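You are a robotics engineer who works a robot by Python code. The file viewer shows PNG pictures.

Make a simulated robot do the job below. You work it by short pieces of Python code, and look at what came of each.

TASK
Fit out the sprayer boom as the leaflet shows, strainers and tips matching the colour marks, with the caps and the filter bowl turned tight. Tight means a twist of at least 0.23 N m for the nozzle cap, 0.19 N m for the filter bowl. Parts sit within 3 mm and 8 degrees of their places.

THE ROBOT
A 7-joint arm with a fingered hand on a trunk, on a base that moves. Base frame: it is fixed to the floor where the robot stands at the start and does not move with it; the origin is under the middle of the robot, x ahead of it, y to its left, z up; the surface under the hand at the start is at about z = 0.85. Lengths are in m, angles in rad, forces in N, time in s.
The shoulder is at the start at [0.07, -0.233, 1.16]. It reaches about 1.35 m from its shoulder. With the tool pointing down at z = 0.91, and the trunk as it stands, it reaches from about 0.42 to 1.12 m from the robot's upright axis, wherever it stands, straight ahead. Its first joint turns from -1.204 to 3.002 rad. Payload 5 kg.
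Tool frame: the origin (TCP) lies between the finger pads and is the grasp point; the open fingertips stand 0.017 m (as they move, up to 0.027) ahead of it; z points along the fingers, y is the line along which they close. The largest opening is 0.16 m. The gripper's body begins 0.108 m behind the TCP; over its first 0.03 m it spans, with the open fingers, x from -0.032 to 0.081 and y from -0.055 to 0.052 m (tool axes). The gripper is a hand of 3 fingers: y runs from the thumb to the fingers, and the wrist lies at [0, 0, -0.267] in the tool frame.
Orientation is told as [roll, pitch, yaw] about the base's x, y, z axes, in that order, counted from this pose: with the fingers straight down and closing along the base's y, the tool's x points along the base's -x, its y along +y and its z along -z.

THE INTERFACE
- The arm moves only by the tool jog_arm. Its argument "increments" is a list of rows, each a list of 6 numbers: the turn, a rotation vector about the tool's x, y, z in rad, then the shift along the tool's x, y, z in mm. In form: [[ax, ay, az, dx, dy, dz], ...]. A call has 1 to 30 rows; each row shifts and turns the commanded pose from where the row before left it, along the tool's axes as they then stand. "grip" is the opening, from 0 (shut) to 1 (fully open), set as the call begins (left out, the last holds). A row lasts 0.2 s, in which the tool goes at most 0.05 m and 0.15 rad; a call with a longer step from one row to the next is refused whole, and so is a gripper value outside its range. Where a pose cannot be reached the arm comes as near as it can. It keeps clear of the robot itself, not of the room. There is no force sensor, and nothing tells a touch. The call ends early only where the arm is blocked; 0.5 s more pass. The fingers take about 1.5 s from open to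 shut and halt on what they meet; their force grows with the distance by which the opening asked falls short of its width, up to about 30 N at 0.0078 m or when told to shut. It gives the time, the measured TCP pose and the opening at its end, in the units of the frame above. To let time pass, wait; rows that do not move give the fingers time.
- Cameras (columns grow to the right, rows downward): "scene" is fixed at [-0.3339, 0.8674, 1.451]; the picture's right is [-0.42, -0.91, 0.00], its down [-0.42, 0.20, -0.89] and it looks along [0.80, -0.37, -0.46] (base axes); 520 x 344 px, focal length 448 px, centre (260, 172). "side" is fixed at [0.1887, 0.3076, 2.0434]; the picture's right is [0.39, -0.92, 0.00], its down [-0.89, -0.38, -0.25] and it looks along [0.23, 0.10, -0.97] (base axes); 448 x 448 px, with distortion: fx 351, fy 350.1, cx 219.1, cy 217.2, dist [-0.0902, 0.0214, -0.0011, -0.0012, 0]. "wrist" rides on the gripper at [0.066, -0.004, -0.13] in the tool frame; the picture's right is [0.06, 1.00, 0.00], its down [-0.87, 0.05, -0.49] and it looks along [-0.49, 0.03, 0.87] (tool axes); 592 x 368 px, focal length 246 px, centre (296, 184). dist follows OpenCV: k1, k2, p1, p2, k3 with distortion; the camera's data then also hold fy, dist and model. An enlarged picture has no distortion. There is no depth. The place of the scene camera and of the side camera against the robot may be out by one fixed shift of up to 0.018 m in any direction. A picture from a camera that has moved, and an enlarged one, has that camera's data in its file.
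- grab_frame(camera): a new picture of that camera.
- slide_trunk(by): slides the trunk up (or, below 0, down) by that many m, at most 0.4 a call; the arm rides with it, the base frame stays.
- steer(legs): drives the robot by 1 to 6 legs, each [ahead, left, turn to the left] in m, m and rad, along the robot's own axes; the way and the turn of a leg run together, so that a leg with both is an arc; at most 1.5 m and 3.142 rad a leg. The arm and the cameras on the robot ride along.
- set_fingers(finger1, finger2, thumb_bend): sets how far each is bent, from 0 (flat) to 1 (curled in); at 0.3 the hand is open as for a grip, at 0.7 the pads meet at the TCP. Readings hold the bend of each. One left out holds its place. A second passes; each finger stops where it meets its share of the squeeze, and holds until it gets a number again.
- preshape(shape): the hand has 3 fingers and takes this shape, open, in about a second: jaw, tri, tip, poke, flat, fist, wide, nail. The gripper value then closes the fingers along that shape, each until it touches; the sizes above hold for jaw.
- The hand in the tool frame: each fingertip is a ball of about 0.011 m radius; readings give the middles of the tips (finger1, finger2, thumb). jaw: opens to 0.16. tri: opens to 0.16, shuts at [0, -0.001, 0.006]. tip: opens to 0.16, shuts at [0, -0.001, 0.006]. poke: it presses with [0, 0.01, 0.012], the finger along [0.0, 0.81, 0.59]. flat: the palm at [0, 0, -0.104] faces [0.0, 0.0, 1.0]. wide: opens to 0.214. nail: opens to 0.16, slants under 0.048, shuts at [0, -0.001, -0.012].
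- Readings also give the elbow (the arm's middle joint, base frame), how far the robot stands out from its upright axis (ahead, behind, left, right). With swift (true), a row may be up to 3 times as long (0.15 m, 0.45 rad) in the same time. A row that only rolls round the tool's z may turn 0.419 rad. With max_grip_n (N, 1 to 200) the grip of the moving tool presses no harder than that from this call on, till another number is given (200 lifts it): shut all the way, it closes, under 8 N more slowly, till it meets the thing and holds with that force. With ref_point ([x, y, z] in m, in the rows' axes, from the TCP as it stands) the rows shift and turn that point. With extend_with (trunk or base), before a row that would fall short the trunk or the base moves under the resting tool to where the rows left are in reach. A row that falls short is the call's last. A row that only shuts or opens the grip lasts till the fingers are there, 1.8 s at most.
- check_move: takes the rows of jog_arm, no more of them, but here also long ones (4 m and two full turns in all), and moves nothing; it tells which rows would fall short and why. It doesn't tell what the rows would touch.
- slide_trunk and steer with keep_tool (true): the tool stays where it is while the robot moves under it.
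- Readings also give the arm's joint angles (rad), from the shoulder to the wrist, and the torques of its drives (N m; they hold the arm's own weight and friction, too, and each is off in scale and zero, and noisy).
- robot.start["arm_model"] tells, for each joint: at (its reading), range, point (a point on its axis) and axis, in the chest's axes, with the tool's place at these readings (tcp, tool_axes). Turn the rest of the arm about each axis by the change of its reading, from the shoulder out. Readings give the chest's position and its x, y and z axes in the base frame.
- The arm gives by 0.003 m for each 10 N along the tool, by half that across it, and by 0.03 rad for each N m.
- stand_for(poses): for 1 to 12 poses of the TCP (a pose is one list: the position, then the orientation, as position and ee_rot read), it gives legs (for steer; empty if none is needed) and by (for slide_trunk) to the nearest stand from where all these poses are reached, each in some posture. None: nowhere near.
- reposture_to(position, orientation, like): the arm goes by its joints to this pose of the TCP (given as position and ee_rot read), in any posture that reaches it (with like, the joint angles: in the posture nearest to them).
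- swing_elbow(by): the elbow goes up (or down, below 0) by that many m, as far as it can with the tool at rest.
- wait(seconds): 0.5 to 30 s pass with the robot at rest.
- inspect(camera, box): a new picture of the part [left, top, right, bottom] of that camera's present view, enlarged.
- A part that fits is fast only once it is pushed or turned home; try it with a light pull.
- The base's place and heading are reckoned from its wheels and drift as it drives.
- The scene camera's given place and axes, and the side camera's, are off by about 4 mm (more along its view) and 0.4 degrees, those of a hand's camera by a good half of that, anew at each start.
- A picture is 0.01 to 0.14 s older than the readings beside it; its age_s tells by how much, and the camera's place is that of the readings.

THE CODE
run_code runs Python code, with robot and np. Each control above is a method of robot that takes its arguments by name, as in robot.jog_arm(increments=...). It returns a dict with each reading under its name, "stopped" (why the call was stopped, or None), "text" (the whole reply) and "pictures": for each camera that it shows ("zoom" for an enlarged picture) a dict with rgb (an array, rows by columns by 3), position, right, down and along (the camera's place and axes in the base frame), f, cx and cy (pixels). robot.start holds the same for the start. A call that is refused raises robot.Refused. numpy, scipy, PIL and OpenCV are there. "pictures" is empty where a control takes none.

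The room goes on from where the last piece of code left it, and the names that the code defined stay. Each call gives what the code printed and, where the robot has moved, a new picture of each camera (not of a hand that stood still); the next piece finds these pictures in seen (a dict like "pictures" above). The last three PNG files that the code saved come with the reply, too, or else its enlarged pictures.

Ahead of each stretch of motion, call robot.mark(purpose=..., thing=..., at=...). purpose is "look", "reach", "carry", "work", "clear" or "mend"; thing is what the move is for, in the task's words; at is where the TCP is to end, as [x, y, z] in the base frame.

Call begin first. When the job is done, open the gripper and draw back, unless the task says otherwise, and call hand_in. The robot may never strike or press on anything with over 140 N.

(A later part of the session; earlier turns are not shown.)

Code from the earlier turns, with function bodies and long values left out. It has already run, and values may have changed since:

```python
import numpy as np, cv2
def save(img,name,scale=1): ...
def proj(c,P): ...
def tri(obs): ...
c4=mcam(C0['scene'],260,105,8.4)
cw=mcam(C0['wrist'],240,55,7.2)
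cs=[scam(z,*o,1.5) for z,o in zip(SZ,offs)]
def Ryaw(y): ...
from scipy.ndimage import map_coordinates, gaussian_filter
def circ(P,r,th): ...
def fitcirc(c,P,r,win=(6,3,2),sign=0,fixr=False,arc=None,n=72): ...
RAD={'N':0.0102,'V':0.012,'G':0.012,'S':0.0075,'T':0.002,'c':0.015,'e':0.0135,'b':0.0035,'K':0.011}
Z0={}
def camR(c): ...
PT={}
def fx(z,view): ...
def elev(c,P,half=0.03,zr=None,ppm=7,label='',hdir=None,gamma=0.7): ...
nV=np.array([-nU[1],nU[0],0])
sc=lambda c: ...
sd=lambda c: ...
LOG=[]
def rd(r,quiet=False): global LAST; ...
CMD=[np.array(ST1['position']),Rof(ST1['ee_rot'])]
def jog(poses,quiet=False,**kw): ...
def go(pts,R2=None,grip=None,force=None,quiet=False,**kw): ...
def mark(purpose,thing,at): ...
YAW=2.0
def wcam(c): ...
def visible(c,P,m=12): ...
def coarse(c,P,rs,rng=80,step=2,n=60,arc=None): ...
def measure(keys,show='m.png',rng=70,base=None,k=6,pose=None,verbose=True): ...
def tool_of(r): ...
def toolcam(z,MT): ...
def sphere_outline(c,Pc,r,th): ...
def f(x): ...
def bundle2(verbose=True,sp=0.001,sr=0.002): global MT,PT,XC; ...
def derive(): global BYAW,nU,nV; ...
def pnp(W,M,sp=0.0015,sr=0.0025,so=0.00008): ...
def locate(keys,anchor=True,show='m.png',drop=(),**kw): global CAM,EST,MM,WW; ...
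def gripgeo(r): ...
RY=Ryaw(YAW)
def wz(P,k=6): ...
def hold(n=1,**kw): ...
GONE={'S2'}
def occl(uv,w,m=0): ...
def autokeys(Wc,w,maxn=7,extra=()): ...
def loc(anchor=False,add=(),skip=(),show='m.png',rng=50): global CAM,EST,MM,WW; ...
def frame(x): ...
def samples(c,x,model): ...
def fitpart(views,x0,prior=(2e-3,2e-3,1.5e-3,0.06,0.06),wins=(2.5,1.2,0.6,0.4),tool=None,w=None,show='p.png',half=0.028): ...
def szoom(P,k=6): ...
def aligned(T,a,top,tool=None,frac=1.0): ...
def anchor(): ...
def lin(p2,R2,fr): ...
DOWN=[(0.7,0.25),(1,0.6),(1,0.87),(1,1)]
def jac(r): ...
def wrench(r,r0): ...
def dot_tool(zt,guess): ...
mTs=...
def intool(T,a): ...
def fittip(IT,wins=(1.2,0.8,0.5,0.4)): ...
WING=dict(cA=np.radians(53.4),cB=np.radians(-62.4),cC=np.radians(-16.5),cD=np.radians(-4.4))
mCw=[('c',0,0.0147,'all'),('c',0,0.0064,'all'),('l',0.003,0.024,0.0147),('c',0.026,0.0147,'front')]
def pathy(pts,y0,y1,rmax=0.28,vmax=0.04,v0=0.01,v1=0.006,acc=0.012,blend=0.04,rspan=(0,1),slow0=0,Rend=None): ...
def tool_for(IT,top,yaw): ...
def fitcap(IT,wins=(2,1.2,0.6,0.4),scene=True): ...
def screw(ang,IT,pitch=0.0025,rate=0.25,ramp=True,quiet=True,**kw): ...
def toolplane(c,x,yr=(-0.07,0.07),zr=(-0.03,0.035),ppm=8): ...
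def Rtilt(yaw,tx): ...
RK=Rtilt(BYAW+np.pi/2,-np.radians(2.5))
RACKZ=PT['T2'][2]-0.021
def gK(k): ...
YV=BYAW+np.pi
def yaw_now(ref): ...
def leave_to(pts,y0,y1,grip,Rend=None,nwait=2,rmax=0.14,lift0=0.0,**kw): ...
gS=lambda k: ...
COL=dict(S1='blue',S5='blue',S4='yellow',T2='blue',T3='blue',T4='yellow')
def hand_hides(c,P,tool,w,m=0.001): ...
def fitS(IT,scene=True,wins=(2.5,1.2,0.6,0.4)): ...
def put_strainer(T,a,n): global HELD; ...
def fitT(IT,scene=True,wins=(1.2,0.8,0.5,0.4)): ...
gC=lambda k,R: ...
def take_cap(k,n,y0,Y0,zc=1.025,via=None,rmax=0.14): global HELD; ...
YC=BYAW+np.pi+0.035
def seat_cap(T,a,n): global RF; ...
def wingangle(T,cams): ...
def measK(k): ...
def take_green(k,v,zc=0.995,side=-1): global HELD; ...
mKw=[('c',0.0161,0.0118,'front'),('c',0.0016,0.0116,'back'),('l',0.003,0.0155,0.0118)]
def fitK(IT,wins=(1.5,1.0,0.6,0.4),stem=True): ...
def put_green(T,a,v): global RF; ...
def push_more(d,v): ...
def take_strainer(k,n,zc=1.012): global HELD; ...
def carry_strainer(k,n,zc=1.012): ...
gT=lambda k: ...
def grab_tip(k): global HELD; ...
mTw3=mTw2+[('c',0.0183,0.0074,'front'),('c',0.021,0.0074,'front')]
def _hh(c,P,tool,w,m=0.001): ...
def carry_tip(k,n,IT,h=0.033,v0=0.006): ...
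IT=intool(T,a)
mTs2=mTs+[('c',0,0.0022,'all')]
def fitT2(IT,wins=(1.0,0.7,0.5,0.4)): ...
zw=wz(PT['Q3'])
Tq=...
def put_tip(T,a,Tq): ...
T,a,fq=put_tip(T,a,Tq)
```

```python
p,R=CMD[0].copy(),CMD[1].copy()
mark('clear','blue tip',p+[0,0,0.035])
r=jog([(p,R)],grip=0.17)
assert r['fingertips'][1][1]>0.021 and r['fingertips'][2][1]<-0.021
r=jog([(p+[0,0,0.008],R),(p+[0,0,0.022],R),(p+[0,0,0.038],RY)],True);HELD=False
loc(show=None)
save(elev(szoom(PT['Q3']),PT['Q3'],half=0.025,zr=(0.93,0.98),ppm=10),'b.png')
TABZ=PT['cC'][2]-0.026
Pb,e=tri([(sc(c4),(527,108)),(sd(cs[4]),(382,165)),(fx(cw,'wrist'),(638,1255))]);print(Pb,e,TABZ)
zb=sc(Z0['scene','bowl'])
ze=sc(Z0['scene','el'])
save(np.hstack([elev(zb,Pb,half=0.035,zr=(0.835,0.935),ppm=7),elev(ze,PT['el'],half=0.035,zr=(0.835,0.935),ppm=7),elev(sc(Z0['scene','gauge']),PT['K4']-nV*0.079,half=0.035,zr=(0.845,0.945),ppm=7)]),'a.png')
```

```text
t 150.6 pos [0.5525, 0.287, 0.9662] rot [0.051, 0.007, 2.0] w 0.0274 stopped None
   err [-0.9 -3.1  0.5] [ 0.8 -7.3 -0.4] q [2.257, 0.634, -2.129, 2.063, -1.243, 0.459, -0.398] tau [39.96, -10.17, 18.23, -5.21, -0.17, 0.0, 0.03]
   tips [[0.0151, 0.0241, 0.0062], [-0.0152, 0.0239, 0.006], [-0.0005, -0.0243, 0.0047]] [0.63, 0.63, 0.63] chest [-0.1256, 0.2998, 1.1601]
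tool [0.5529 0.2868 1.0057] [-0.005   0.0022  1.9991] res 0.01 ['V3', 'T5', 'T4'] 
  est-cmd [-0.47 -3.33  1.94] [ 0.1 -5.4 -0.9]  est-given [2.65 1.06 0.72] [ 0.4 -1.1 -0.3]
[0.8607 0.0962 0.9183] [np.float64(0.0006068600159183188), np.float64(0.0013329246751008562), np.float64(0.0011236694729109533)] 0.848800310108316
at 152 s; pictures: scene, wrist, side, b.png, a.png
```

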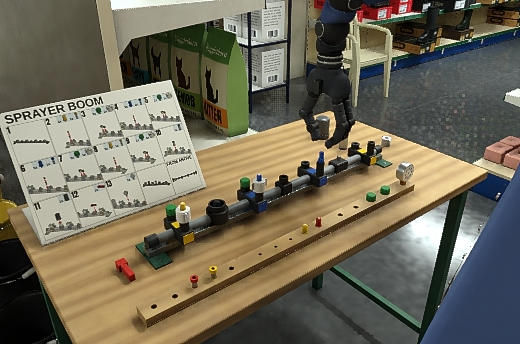

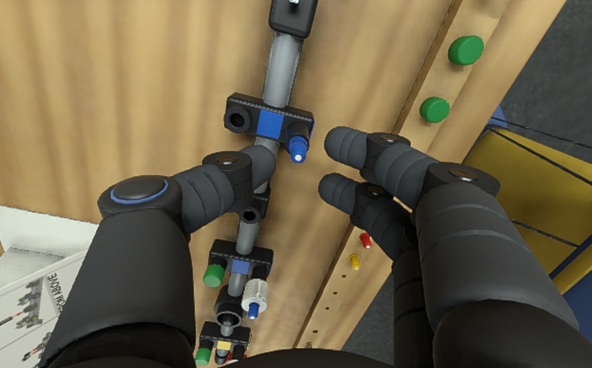

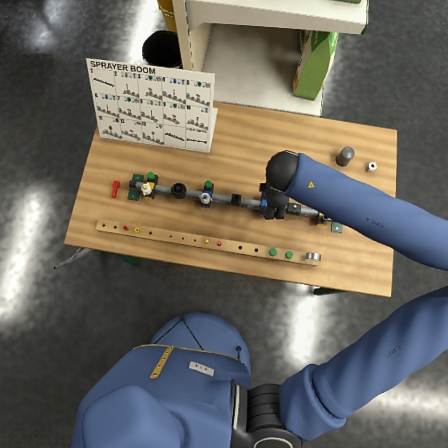

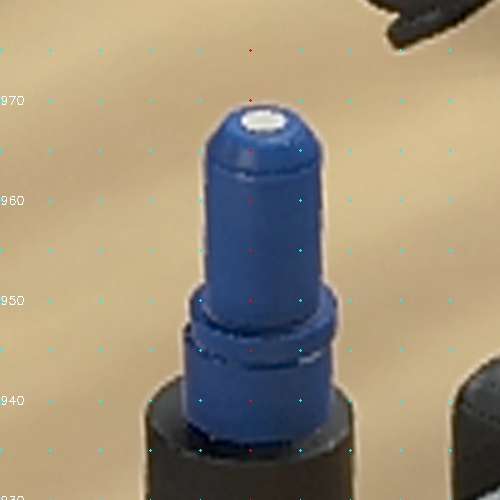

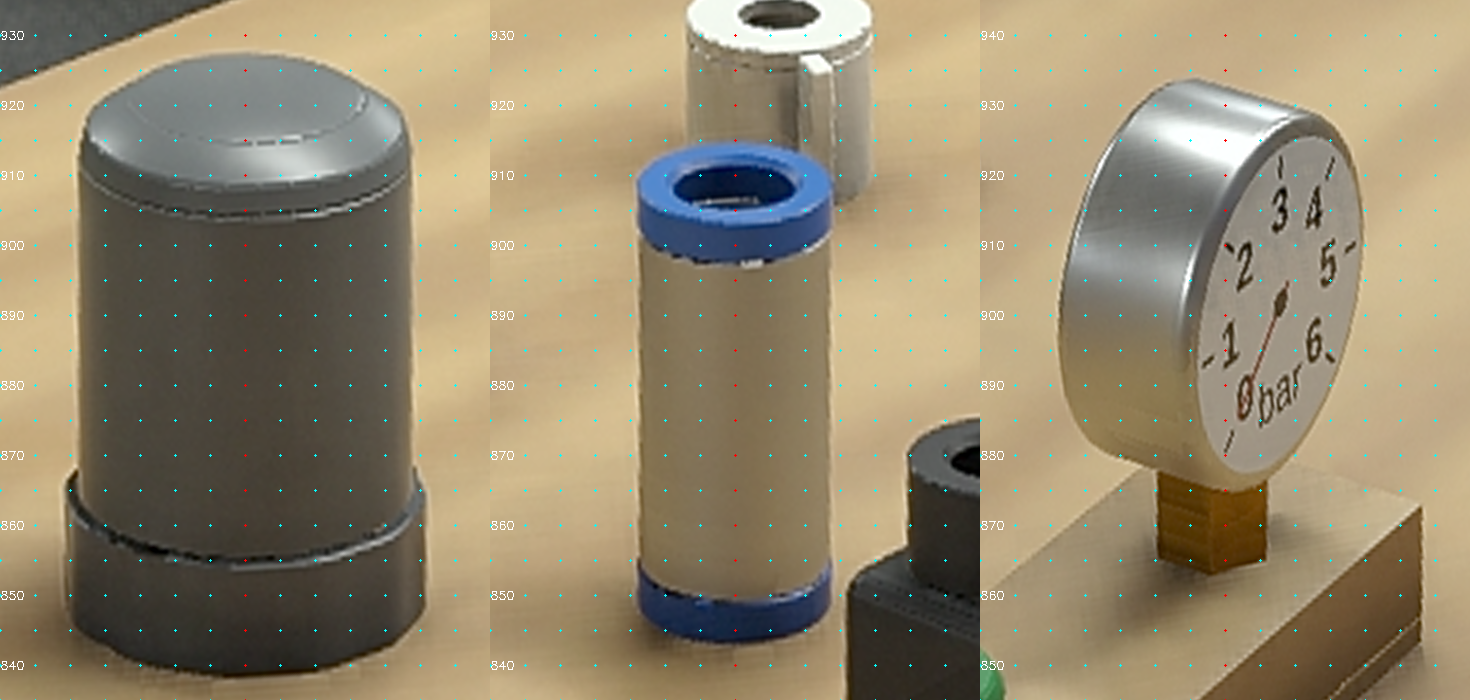

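```python
PT['bowl']=np.r_[Pb[:2],0.9205];GONE.add('bowl')
anchor()
yc=WING['cC']+np.pi;g=gC('cC',Ryaw(yc));mark('reach','nozzle cap',g)
r=leave_to([np.r_[g[:2],1.01],g+[0,0,0.03]],YAW,yc,0.24,nwait=0,blend=0.06,vmax=0.048,v0=0.02,rspan=(0,0.75))
loc(add=['cC'])
```

```text
t 156.0 pos [0.8703, -0.0074, 0.9007] rot [-0.004, 0.001, 2.856] w 0.0389 stopped None
   err [-0.7  0.8 -1.3] [ 3.6 -2.1  2.4] q [2.117, 0.738, -2.431, 1.267, -1.23, 0.51, -2.147] tau [48.18, -16.68, 16.59, -6.76, -0.17, 0.02, 0.05]
   tips [[0.0158, 0.0297, 0.0069], [-0.0156, 0.0302, 0.007], [0.0004, -0.0308, 0.005]] [0.6, 0.6, 0.6] chest [-0.1238, 0.298, 1.1593]
tool [ 0.8714 -0.0057  0.9011] [-0.0033  0.0019  2.8556] res 0.02 ['cC', 'el', 'b4'] 
  est-cmd [ 0.37  2.51 -0.92] [ 2.6 -2.7  2. ]  est-given [1.48 0.82 0.54] [-0.1 -1.2  0.4]
at 156 s; pictures: scene, wrist, side, m.png
```

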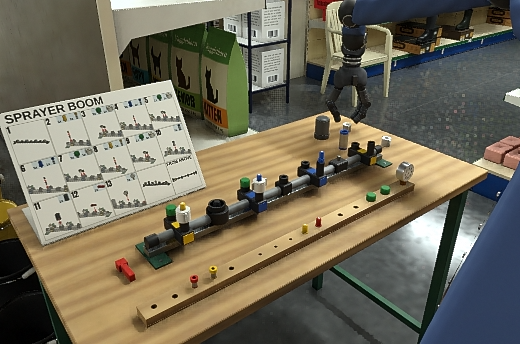

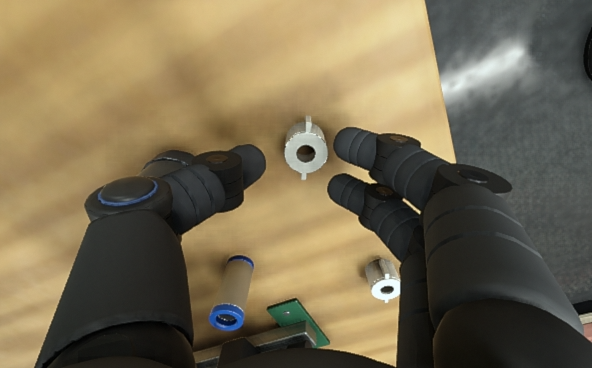

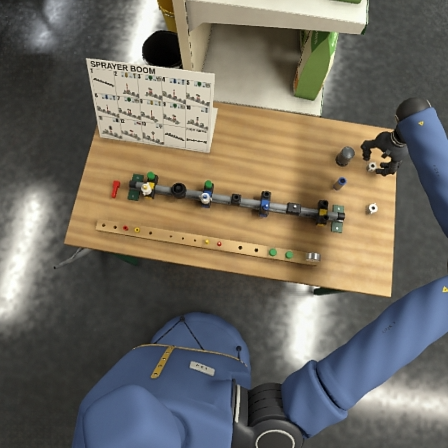

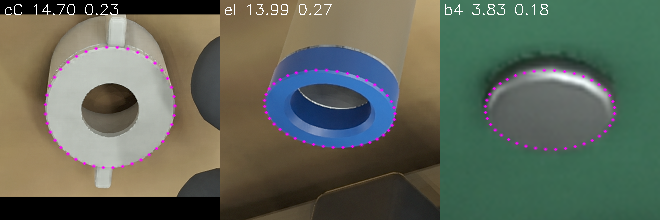

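```python
ITC=(np.array([0.0003,0.003,-0.0035]),np.array([0,-0.012,1.]))
T,a=take_cap('cC','N3',yc,YC)
```

```text
tool [ 0.8709 -0.0083  0.8715] [-0.004  -0.0006  2.8553] res 0.01 ['cC', 'b4'] 
  est-cmd [-0.12 -0.08 -0.55] [ 4.  -0.5  1.7]  est-given [1.37 1.27 0.46] [ 0.6  0.4 -0.3]
part in tool [ 0.0884  2.8731 -3.3596]
t 158.6 pos [0.8708, -0.0111, 0.8719] rot [-0.004, 0.001, 2.856] w 0.0198 stopped None
   err [-0.2 -2.9 -0.1] [ 3.6 -2.1  2.4] q [2.056, 0.768, -2.354, 1.26, -1.253, 0.45, -2.162] tau [49.34, -15.14, 17.47, -5.84, -0.07, -0.08, 0.0]
   tips [[0.0151, 0.0186, 0.0054], [-0.0151, 0.0206, 0.0054], [0.0001, -0.0198, 0.0038]] [0.66, 0.65, 0.65] chest [-0.124, 0.298, 1.1557]
part top [ 0.8695 -0.0118  0.8755] lean deg [0.48 1.33] | in tool [-0.32  3.68 -4.06] [ 0.12 -1.19]
t 162.8 pos [0.5466, 0.2971, 0.9935] rot [0.016, -0.002, -2.876] w 0.0198 stopped None
   err [-2.  -0.9 -2.4] [ 0.1  1.  -5.6] q [2.3, 0.627, -2.105, 2.086, -1.246, 0.459, -1.773] tau [38.82, -9.7, 17.9, -5.97, -0.19, -0.11, 0.03]
   tips [[0.0151, 0.0186, 0.0054], [-0.0151, 0.0206, 0.0054], [0.0001, -0.0198, 0.0038]] [0.66, 0.66, 0.65] chest [-0.1254, 0.3006, 1.1603]
outlier b4 8.62
outlier b3 6.57
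tool [0.5483 0.2977 0.9951] [ 0.0134 -0.0052 -2.8741] res 0.07 ['V3', 'G', 'N4', 'V4'] 
  est-cmd [-0.28 -0.28 -0.84] [ 1.7  4.8 -3.8]  est-given [2.15 0.86 0.61] [ 4.1  3.6 -0.4]
part top [0.549  0.2944 0.999 ] lean deg [ 1.02 -0.  ] | in tool [-0.25  3.41 -3.87] [ 1.28 -0.49]
bottom-N [-0.021  -0.4252 34.2466]
at 163 s; pictures: scene, wrist, side, m.png, p.png
```

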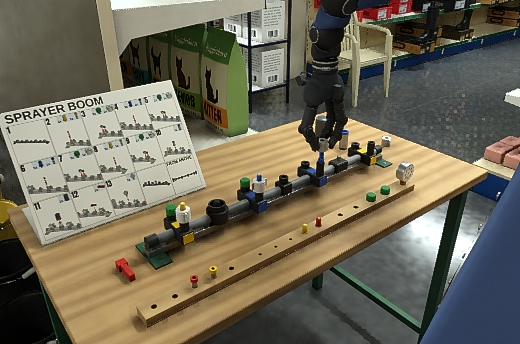

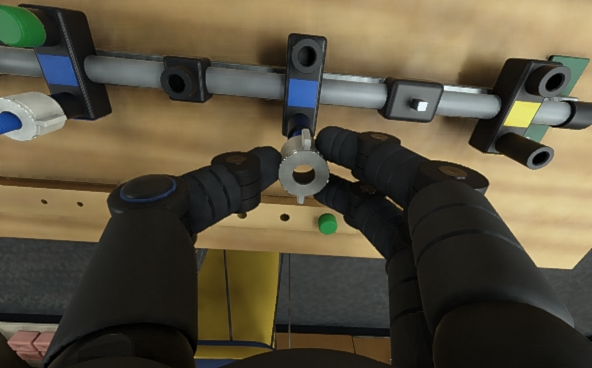

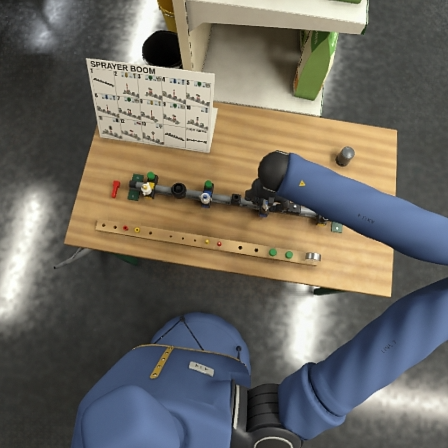

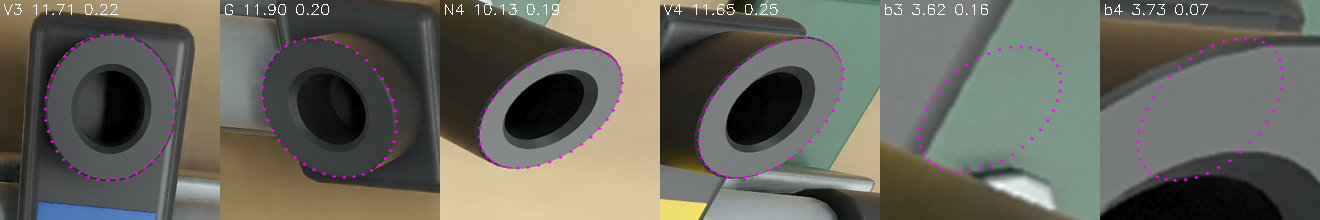

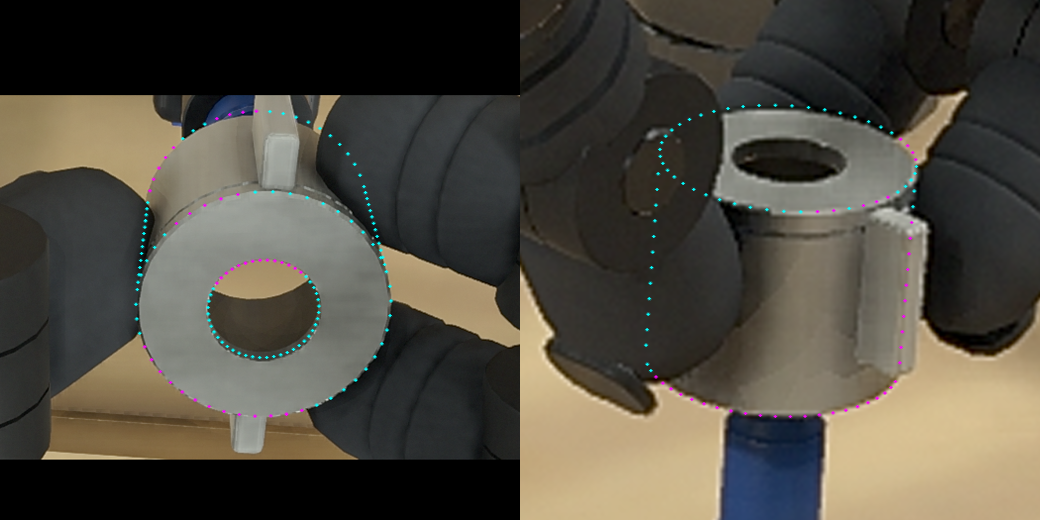

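```python
GONE.update(['b3','b4'])
def tighten(T,a,n):
    IT=intool(T,a);top=(T-PT[n])*1e3
    assert top[2]<17.2 and np.hypot(*top[:2])<1.0
    mark('work','nozzle cap',CMD[0]-[0,0,0.0013])
    tot=1.72;r=screw(tot,IT,pitch=0.0045,rate=0.145,ramp=False)
    while r['joint torques'][6]<0.47 and tot<2.05:
        r=screw(0.12,IT,pitch=0.001,rate=0.145);tot+=0.12
    loc(show=None);T,a=fitcap(IT,wins=(1.5,0.8,0.4));print('top-N',(T-PT[n])*1e3)
T,a=seat_cap(T,a,'N3')
tighten(T,a,'N3')
```

```text
F [0.3921 0.1696 0.5536]
tool [0.5495 0.2993 0.9608] [ 0.01   -0.0108 -2.8772] res 0.03 ['V3', 'G'] 
  est-cmd [ 0.82  1.16 -0.55] [ 1.8 -4.4 -3.1]  est-given [2.22 0.76 0.18] [-0.2 -1.  -3.6]
part top [0.5504 0.2961 0.9651] lean deg [0.49 0.11] | in tool [-0.05  3.35 -4.27] [ 1.12 -0.55]
bottom-N [1.1919 1.32   0.3487]
Traceback (most recent call last):
  File "code90", line 10, in <module>
    T,a=seat_cap(T,a,'N3')
        ~~~~~~~~^^^^^^^^^^
  File "code69", line 8, in seat_cap
    assert np.linalg.norm(F)<4 and np.hypot(*b[:2])<1.6
           ^^^^^^^^^^^^^^^^^^^^^^^^^^^^^^^^^^^^^^^^^^^^
AssertionError
at 164 s; pictures: scene, wrist, side, p.png
```

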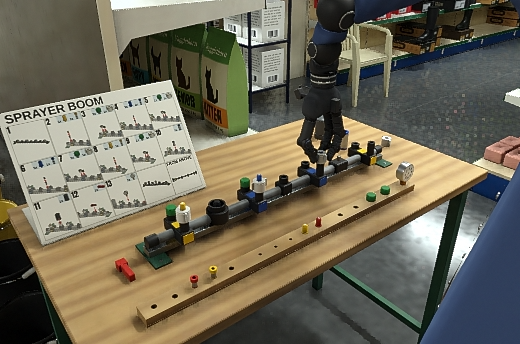

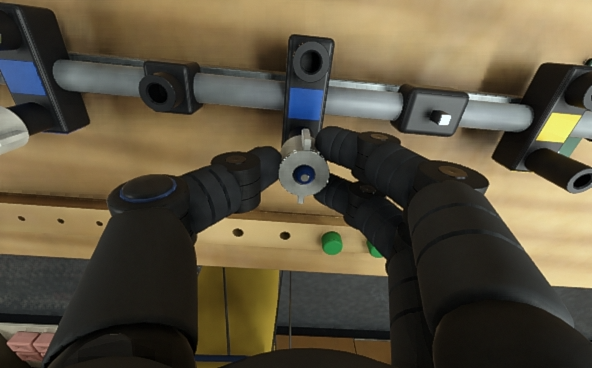

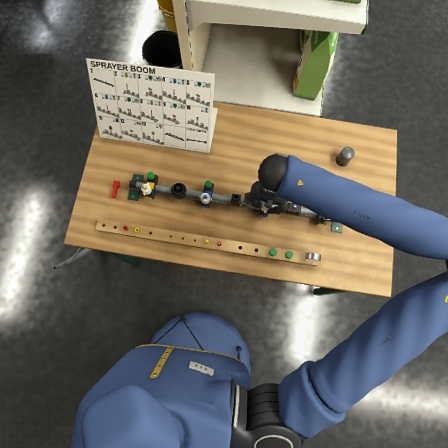

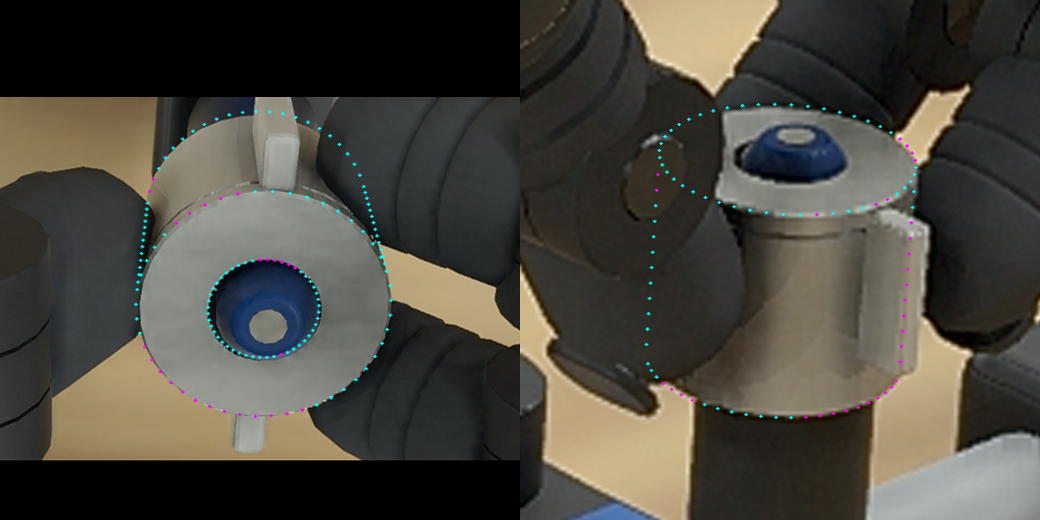

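```python
IT=(np.array([-0.00005,0.00335,-0.00427]),np.array([0.012,-0.0096,1.]));anchor();RF=LAST
T=EST[0]+EST[1]@IT[0]
p1=CMD[0]+(PT['N3']+[0,0,0.0225]-T)-[0.0002,0,0]
r=jog(lin(p1,CMD[1],[(1,0.0),(1,0.4),(1,1)]),True);F=wrench(r,RF);print('F',F)
loc(show=None,add=['N4','V4']);T,a=fitcap(IT,wins=(1.2,0.8,0.4));b=(T+0.026*a-PT['N3'])*1e3;print('bottom-N',b)
```

```text
F [ 0.0577 -0.0937 -2.082 ]
N4 not in view
V4 not in view
tool [0.5484 0.2971 0.9587] [ 0.011  -0.0096 -2.8741] res 0.01 ['V3', 'G'] 
  est-cmd [ 0.06 -0.94  1.7 ] [-0.6 -1.4  3.1]  est-given [1.19 1.15 0.32] [ 0.7 -0.4  0.9]
part top [0.5486 0.2942 0.963 ] lean deg [2.11 1.27] | in tool [-0.71  2.91 -4.26] [ 2.92 -1.29]
bottom-N [ 0.074  -0.1098 -1.7813]
at 165 s; pictures: scene, wrist, side, p.png
```

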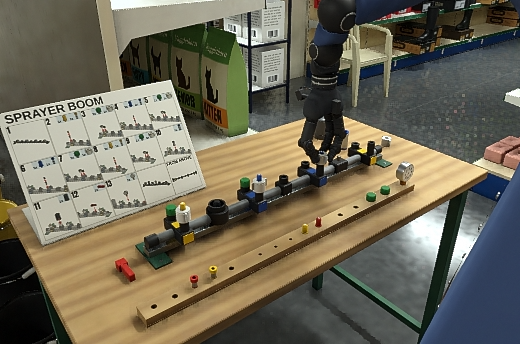

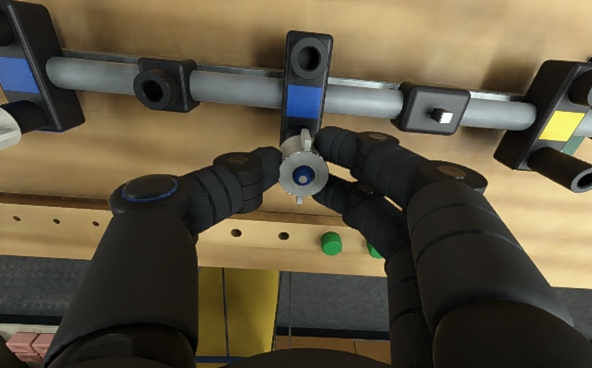

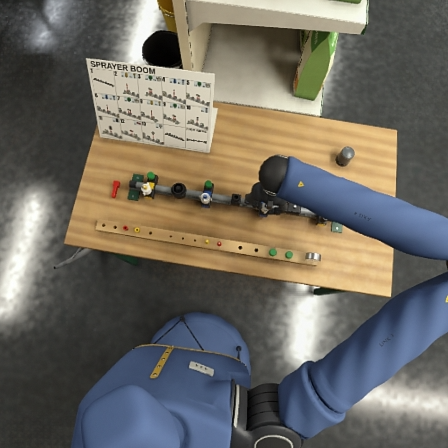

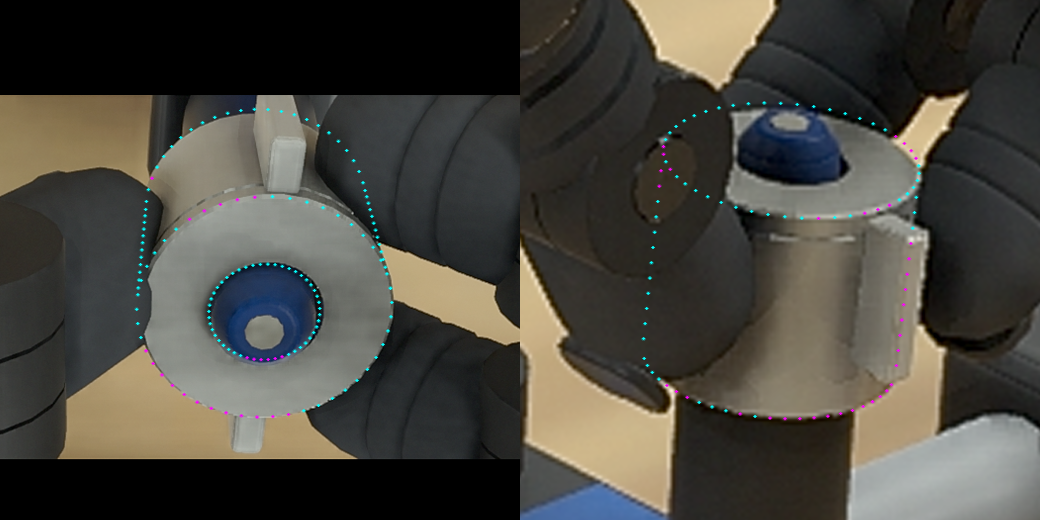

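```python
for l in LOG[-3:]: print(l['fingertips'],l['width'],l['joint torques'])
mCs3=[('c',0,0.0147,'all'),('c',0,0.0064,'all'),('c',0.026,0.0147,'front'),('c',0.003,0.0147,'front')]
def fitcap(IT,wins=(2,1.2,0.6,0.4),scene=True):
    T0=EST[0]+EST[1]@IT[0];a0=EST[1]@IT[1]
    z=wz(T0-[0,0,0.008],5);z['geo']=True;s=szoom(T0-[0,0,0.015]);s['geo']=True
    return fitpart([(z,mCw),(s,mCs3)],np.r_[T0,a0[:2]/-a0[2]],prior=(2e-3,2e-3,1.5e-3,0.04,0.04),wins=wins,half=0.026,w=-1)
T,a=fitcap(IT,wins=(1.0,0.6,0.4));b=(T+0.026*a-PT['N3'])*1e3;print('bottom-N',b)
save(elev(szoom(T),PT['N3'],half=0.03,zr=(0.915,0.975),ppm=10),'b.png')
```

```text
[[0.0151, 0.0186, 0.0054], [-0.0151, 0.0206, 0.0054], [0.0001, -0.0198, 0.0038]] 0.0198 [38.82, -9.7, 17.9, -5.97, -0.19, -0.11, 0.03]
[[0.0151, 0.0186, 0.0054], [-0.0151, 0.0206, 0.0054], [0.0001, -0.0198, 0.0038]] 0.0198 [40.16, -9.42, 18.24, -4.87, -0.15, -0.09, 0.08]
[[0.0151, 0.0176, 0.0053], [-0.015, 0.0182, 0.0065], [-0.0001, -0.0193, 0.0026]] 0.0189 [38.7, -9.23, 17.19, -5.03, -0.17, -0.02, 0.02]
part top [0.5487 0.2939 0.9627] lean deg [0.22 2.55] | in tool [-0.67  3.23 -4.03] [ 1.43 -3.03]
bottom-N [-0.6674  0.1724 -2.0069]
at 165 s; pictures: p.png, b.png
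```

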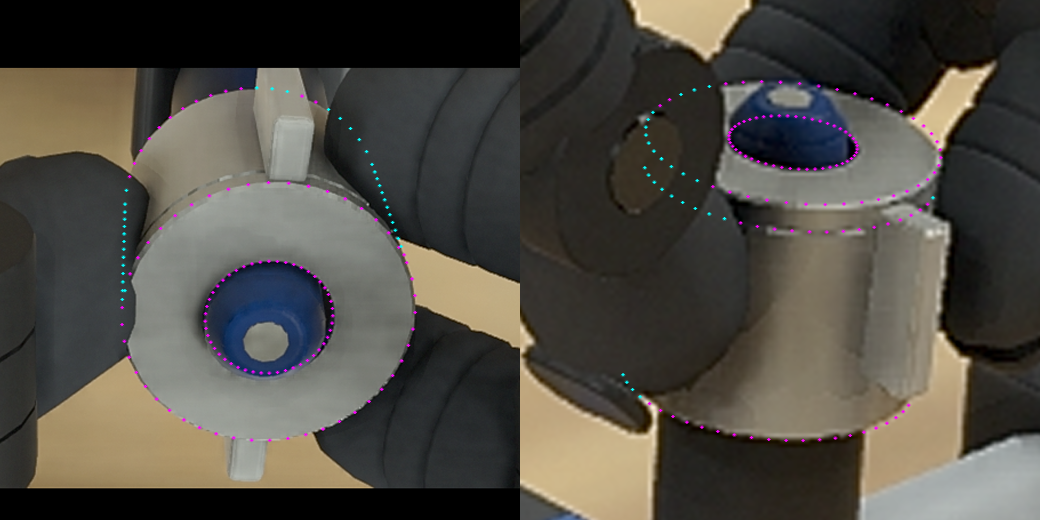

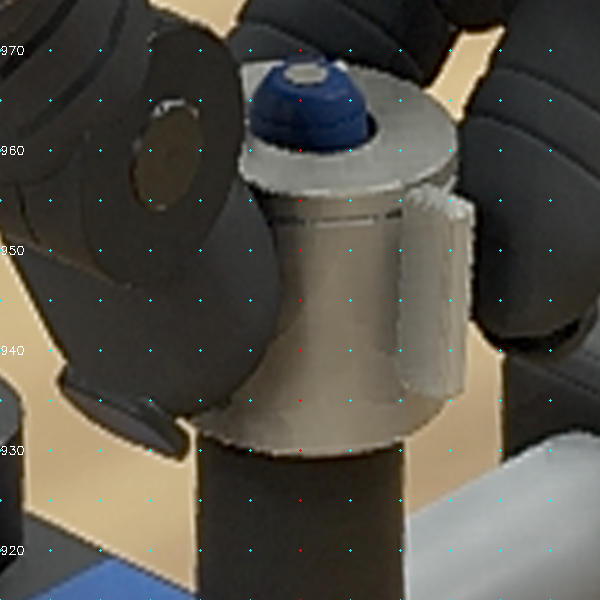

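```python
IT=intool(T,a);anchor()
p1,R1=aligned(T,a,PT['N3']+[0,0,0.0143],frac=0.85)
r=jog(lin(p1,R1,[(0.6,0.05),(1,0.25),(1,0.55),(1,0.85),(1,1)]),True);print('F',wrench(r,RF))
loc(show=None);T,a=fitcap(IT,wins=(1.2,0.8,0.4));print('top-N',(T-PT['N3'])*1e3)
```

```text
F [ 2.2414  1.5888 -5.6585]
tool [0.5489 0.2976 0.9502] [ 0.0485 -0.0211 -2.8764] res 0.01 ['V3', 'G'] 
  est-cmd [-0.24 -0.32  1.32] [-1.4 -2.  -1.7]  est-given [0.74 0.24 0.01] [ 0.  -0.3 -0.9]
part top [0.5492 0.2949 0.9548] lean deg [ 0.15 -0.13] | in tool [-0.57  2.93 -4.48] [ 1.31 -2.61]
top-N [-0.2331  0.0189 16.0532]
at 167 s; pictures: scene, wrist, side, p.png
```

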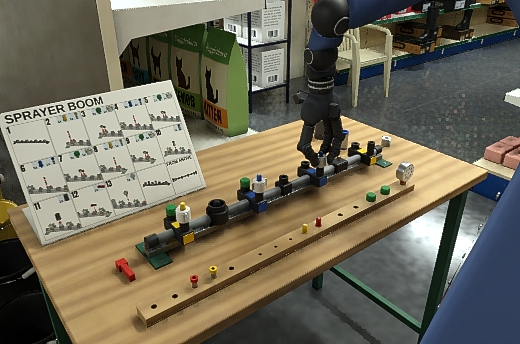

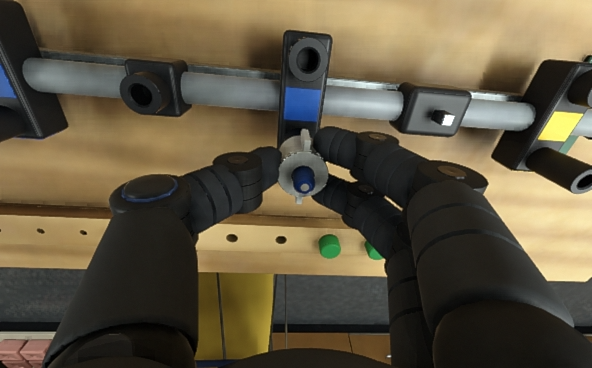

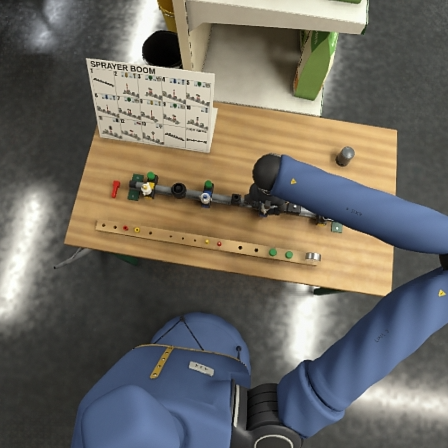

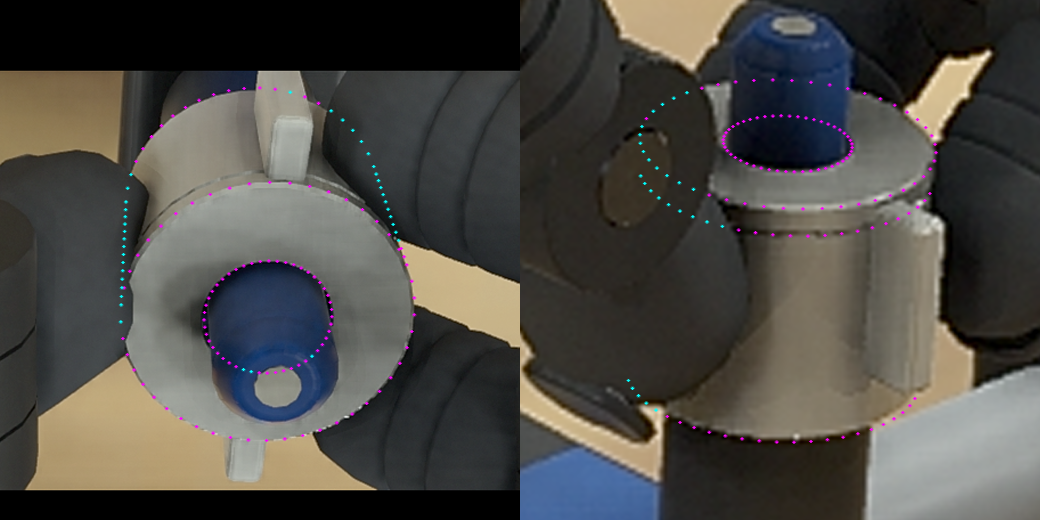

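```python
tighten(T,a,'N3')
```

```text
turn 1.72 t 169.6 j7 -0.091 tau7 0.41 F [-1.2  1.1 -2.7] w 0.0191 yaw err 0.009 None
turn 0.12 t 170.2 j7 0.023 tau7 0.43 F [ 0.6  1.6 -3. ] w 0.019 yaw err 0.014 None
turn 0.12 t 170.7 j7 0.138 tau7 0.33 F [ 4.8  3.9 -3.8] w 0.0188 yaw err 0.018 None
turn 0.12 t 171.4 j7 0.26 tau7 0.47 F [ 7.7  3.7 -3.7] w 0.0191 yaw err 0.018 None
tool [0.5516 0.2901 0.9477] [ 0.048  -0.0207  1.3432] res 0.0 ['G'] 
  est-cmd [-0.36 -4.02  0.07] [-1.6  1.8 14.7]  est-given [ 1.64 -0.34 -0.29] [-0.3 -0.6 -0.7]
part top [0.5493 0.2914 0.9543] lean deg [ 0.26 -2.08] | in tool [-0.93  2.88 -6.49] [ 3.16 -3.46]
top-N [-0.1343 -3.4398 15.5317]
at 171 s; pictures: scene, wrist, side, p.png
```

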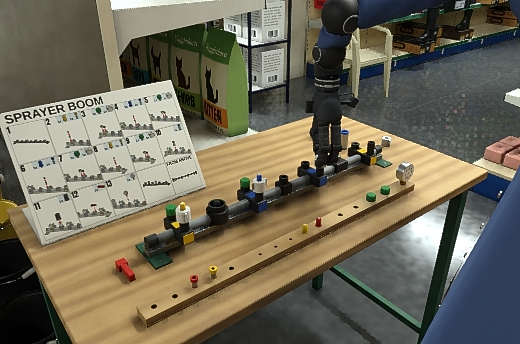

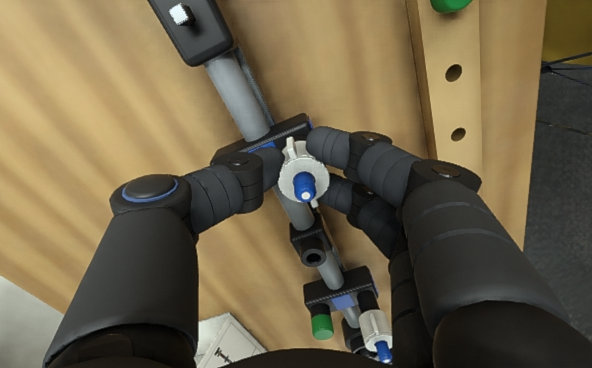

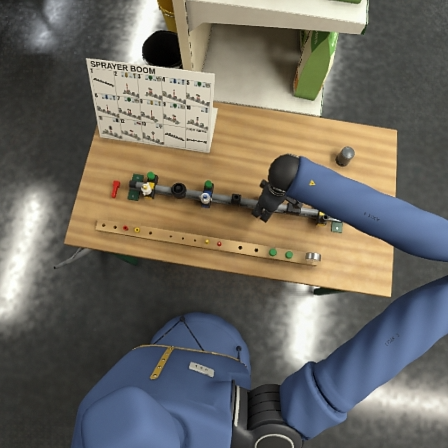

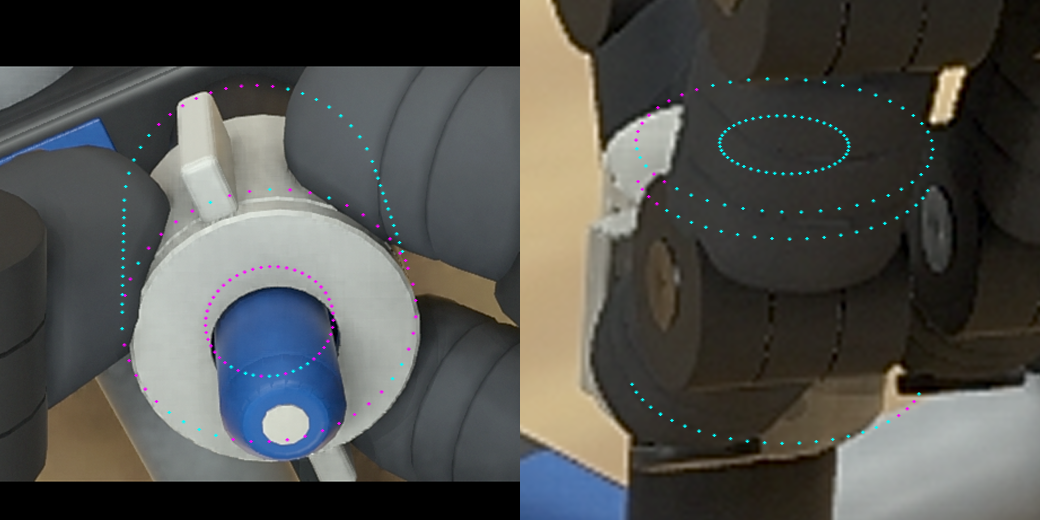

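```python
def to_green(k,n):
    global HELD
    g=gK(k);p=CMD[0];y0=yaw_now(1.5)
    mark('reach','green check valve',g)
    r=leave_to([np.r_[p[:2],1.015],np.r_[g[:2],1.0],g+[0,0,0.022]],y0,BYAW+np.pi/2,0.26,Rend=RK,blend=[0.025,0.06],rspan=(0.25,0.9),nwait=2,vmax=0.048)
    HELD=False
    loc();measK(k)
def check_cap(n,side=False,show='c.png'):
    T0=PT[n]+[0,0,0.0144];s=szoom(T0)
    T,a=fitpart([(s,mCs3+[('l',0.004,0.025,0.0147)])],np.r_[T0,0,0],prior=(.1e-3,.1e-3,2e-3,0.01,0.01),wins=(1.5,0.8,0.4),half=0.026,w=0.3,show=show);print(n,'cap',(T-PT[n])*1e3)
to_green('K3','N3');check_cap('N3')
```

```text
t 174.8 pos [0.4339, 0.2148, 0.9105] rot [0.046, 0.004, 1.81] w 0.0419 stopped None
   err [-1.5 -2.3 -0.2] [-4.4  1.4  3. ] q [2.258, 0.799, -2.136, 2.391, -1.215, 0.326, -0.037] tau [33.37, -12.85, 15.88, -3.28, -0.13, -0.03, 0.02]
   tips [[0.0146, 0.0321, 0.006], [-0.0153, 0.0324, 0.006], [-0.0004, -0.0335, 0.0051]] [0.59, 0.59, 0.59] chest [-0.1257, 0.2996, 1.1568]
tool [0.4359 0.2169 0.9105] [0.0482 0.0041 1.8085] res 0.0 ['T5'] 
  est-cmd [ 0.48 -0.2  -0.24] [-5.1  3.4  1.5]  est-given [1.72 0.77 0.32] [ 0.5 -0.5 -1. ]
part top [0.4321 0.2161 0.8856] lean deg [ 1.57 -1.23] | in tool [-0.18  2.64 25.01] [ 1.33 -3.99]
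K3 [-0.2314 -0.3041  0.1977]
part top [0.5494 0.2948 0.953 ] lean deg [ 0.26 -0.79] | in tool [ -48.8  -126.5   -48.85] [ 0.59 -2.83]
N3 cap [ 0.0036 -0.0037 14.206 ]
at 175 s; pictures: scene, wrist, side, m.png, p.png, c.png
```

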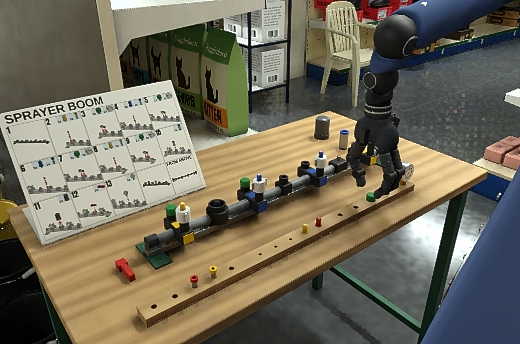

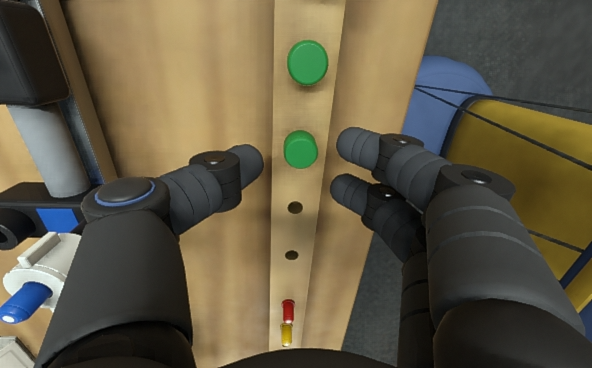

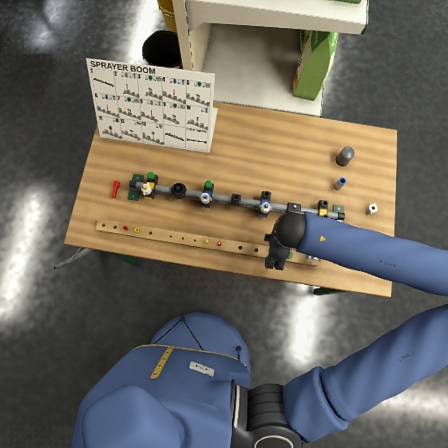

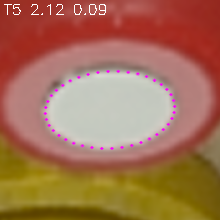

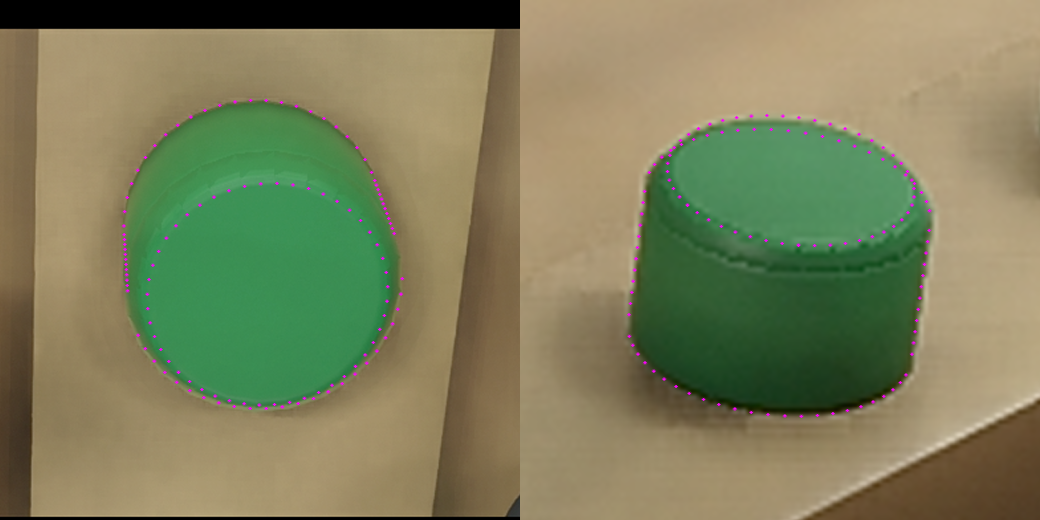

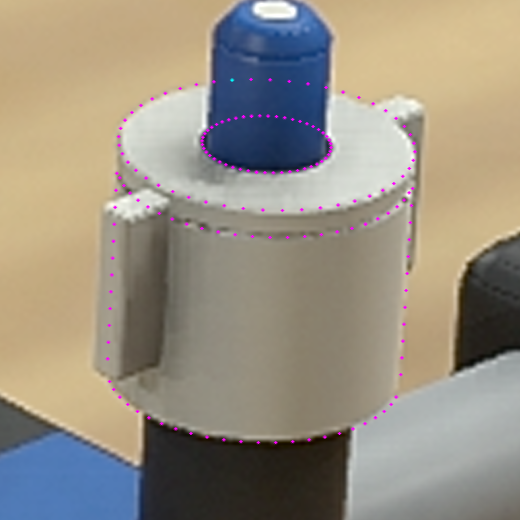

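```python
ITK=(np.array([0.0003,0.0042,0.0026]),np.array([0.0,-0.052,1.]))
def take_green(k,v,zc=1.0,side=-1):
    global HELD
    g=gK(k);anchor()
    r=jog(lin(g,RK,DOWN),True,grip=0.19)
    loc(show=None);e=EST[1].T@(PT[k]-EST[0])*1e3;print('part in tool',e,'z over rack',(EST[0][2]-RACKZ)*1e3)
    assert np.abs(e-[0,3,3.2]).max()<2.0
    r0=LAST;r=hold(1,grip=0,max_grip_n=15);HELD=True;GONE.add(k);print('F',wrench(r,r0))
    assert 0.010<r['width']<0.018
    t,Rt=tool_for(ITK,PT[v]+[0,0,0.035],YV);p=CMD[0]
    mark('carry','green check valve',t)
    r=leave_to([np.r_[p[:2],zc],np.r_[(t+side*nV*0.05)[:2],zc],np.r_[t[:2],zc-0.005],t],BYAW+np.pi/2,YV,None,nwait=0,v0=0.005,slow0=0.008,blend=[0.075,0.04,0.025],rspan=(0.1,0.8),Rend=Rt,vmax=0.045)
    loc();T,a=fitK(ITK);print('stem end-V',(T+0.028*a-PT[v])*1e3)
    return T,a
T,a=take_green('K3','V3')
```

```text
Traceback (most recent call last):
  File "code96", line 6, in take_green
    loc(show=None);e=EST[1].T@(PT[k]-EST[0])*1e3;print('part in tool',e,'z over rack',(EST[0][2]-RACKZ)*1e3)
    ~~~^^^^^^^^^^^
  File "code24", line 29, in loc
    p,R,x,e=pnp(WW,MM);ee=np.abs(e).reshape(-1,2).max(1)
            ~~~^^^^^^^
  File "code20", line 63, in pnp
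    s=least_squares(f,np.zeros(6),x_scale=1e-3,loss='soft_l1',f_scale=2.)
  File "code20", line 60, in f
    p,R=corr(Wc,x);d=(np.array([PT[k] for k in ks])-p)@R
                      ~~~~~~~~~~~~~~~~~~~~~~~~~~~~~^~
ValueError: operands could not be broadcast together with shapes (0,) (3,)
at 176 s; pictures: scene, wrist, side
```

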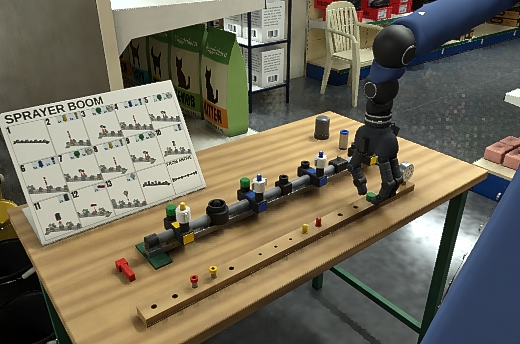

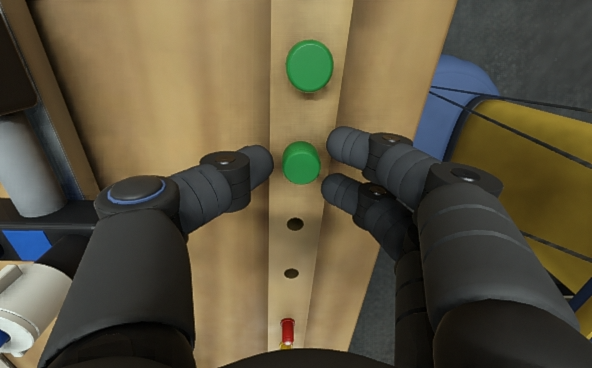

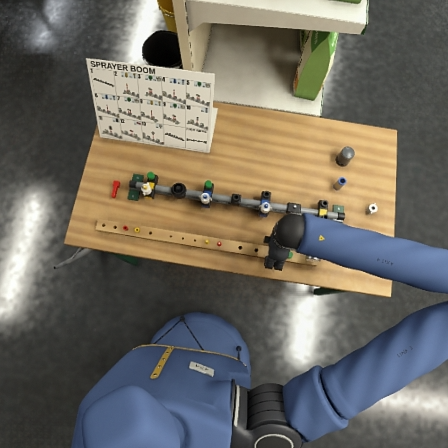

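```python
for i in(1,2,3,4): PT['H%d'%i]=np.r_[(PT['T5']+nV*(-0.0715-0.055*(i-1)))[:2],RACKZ];print(i,(PT['K%d'%i]-PT['H%d'%i])*1e3)
GONE.update(['H3','H4']);RAD['H']=0.0063
def autokeys(Wc,w,maxn=7,extra=()):
    ks=[]
    for k in PT:
        if k in GONE or not(k[0] in 'NVGSTbH' or k in('cA','cB','cC','cD','el')) or k in('bowl',): continue
        r0=RAD.get(k,RAD.get(k[0]))
        uv=proj(Wc,circ(PT[k],r0,np.linspace(0,6.28,12)))
        if (PT[k]-Wc['position'])@Wc['along']<0.05: continue
        if uv[:,0].min()<2 or uv[:,0].max()>590 or uv[:,1].min()<2 or uv[:,1].max()>349: continue
        if np.mean([occl(a,w,2) for a in uv])>0.1: continue
        if w<0.06 and np.linalg.norm(proj(Wc,PT[k])-[303,160])<25+w*800 and HELD: continue
        ks.append((np.linalg.norm(PT[k]-CMD[0]),k))
    return [k for _,k in sorted(ks)[:maxn]]
_pnp=pnp
def pnp(W,M,**kw):
    if not M:
        Wc=wcam(W);print('NO LANDMARKS');return Wc['position']+[0.001,0.0005,0.0003],camR(Wc),np.zeros(6),np.zeros(2)
    return _pnp(W,M,**kw)
loc()
z=wz(PT['K3']-[0,0,0.006]);z['geo']=True
T,a=fitpart([(z,mKw)],np.r_[PT['K3'],0,0],prior=(2e-3,2e-3,.2e-3,0.003,0.003),wins=(1.5,0.8,0.4),half=0.022,w=-1);print((T-PT['K3'])*1e3,(EST[0][2]-RACKZ)*1e3)
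```

```text
1 [ 0.0884 -0.4191 16.4239]
2 [-0.0886 -0.2215 16.4422]
3 [-0.3137  0.0375 16.4131]
4 [-0.0318  0.132  16.316 ]
tool [0.435  0.2163 0.8883] [ 0.0433 -0.0043  1.8087] res 0.03 ['H2', 'H1', 'T5'] 
  est-cmd [-0.15 -0.58 -0.37] [4.3 0.7 1.7]  est-given [ 0.8   1.57 -0.05] [ 0.2 -0.9  1.7]
part top [0.4326 0.2158 0.8854] lean deg [-0.01  0.02] | in tool [-0.11  2.37  3.06] [ 0.23 -2.48]
[ 0.4291 -0.3227 -0.0341] 19.33260199175779
at 176 s; pictures: m.png, p.png
```

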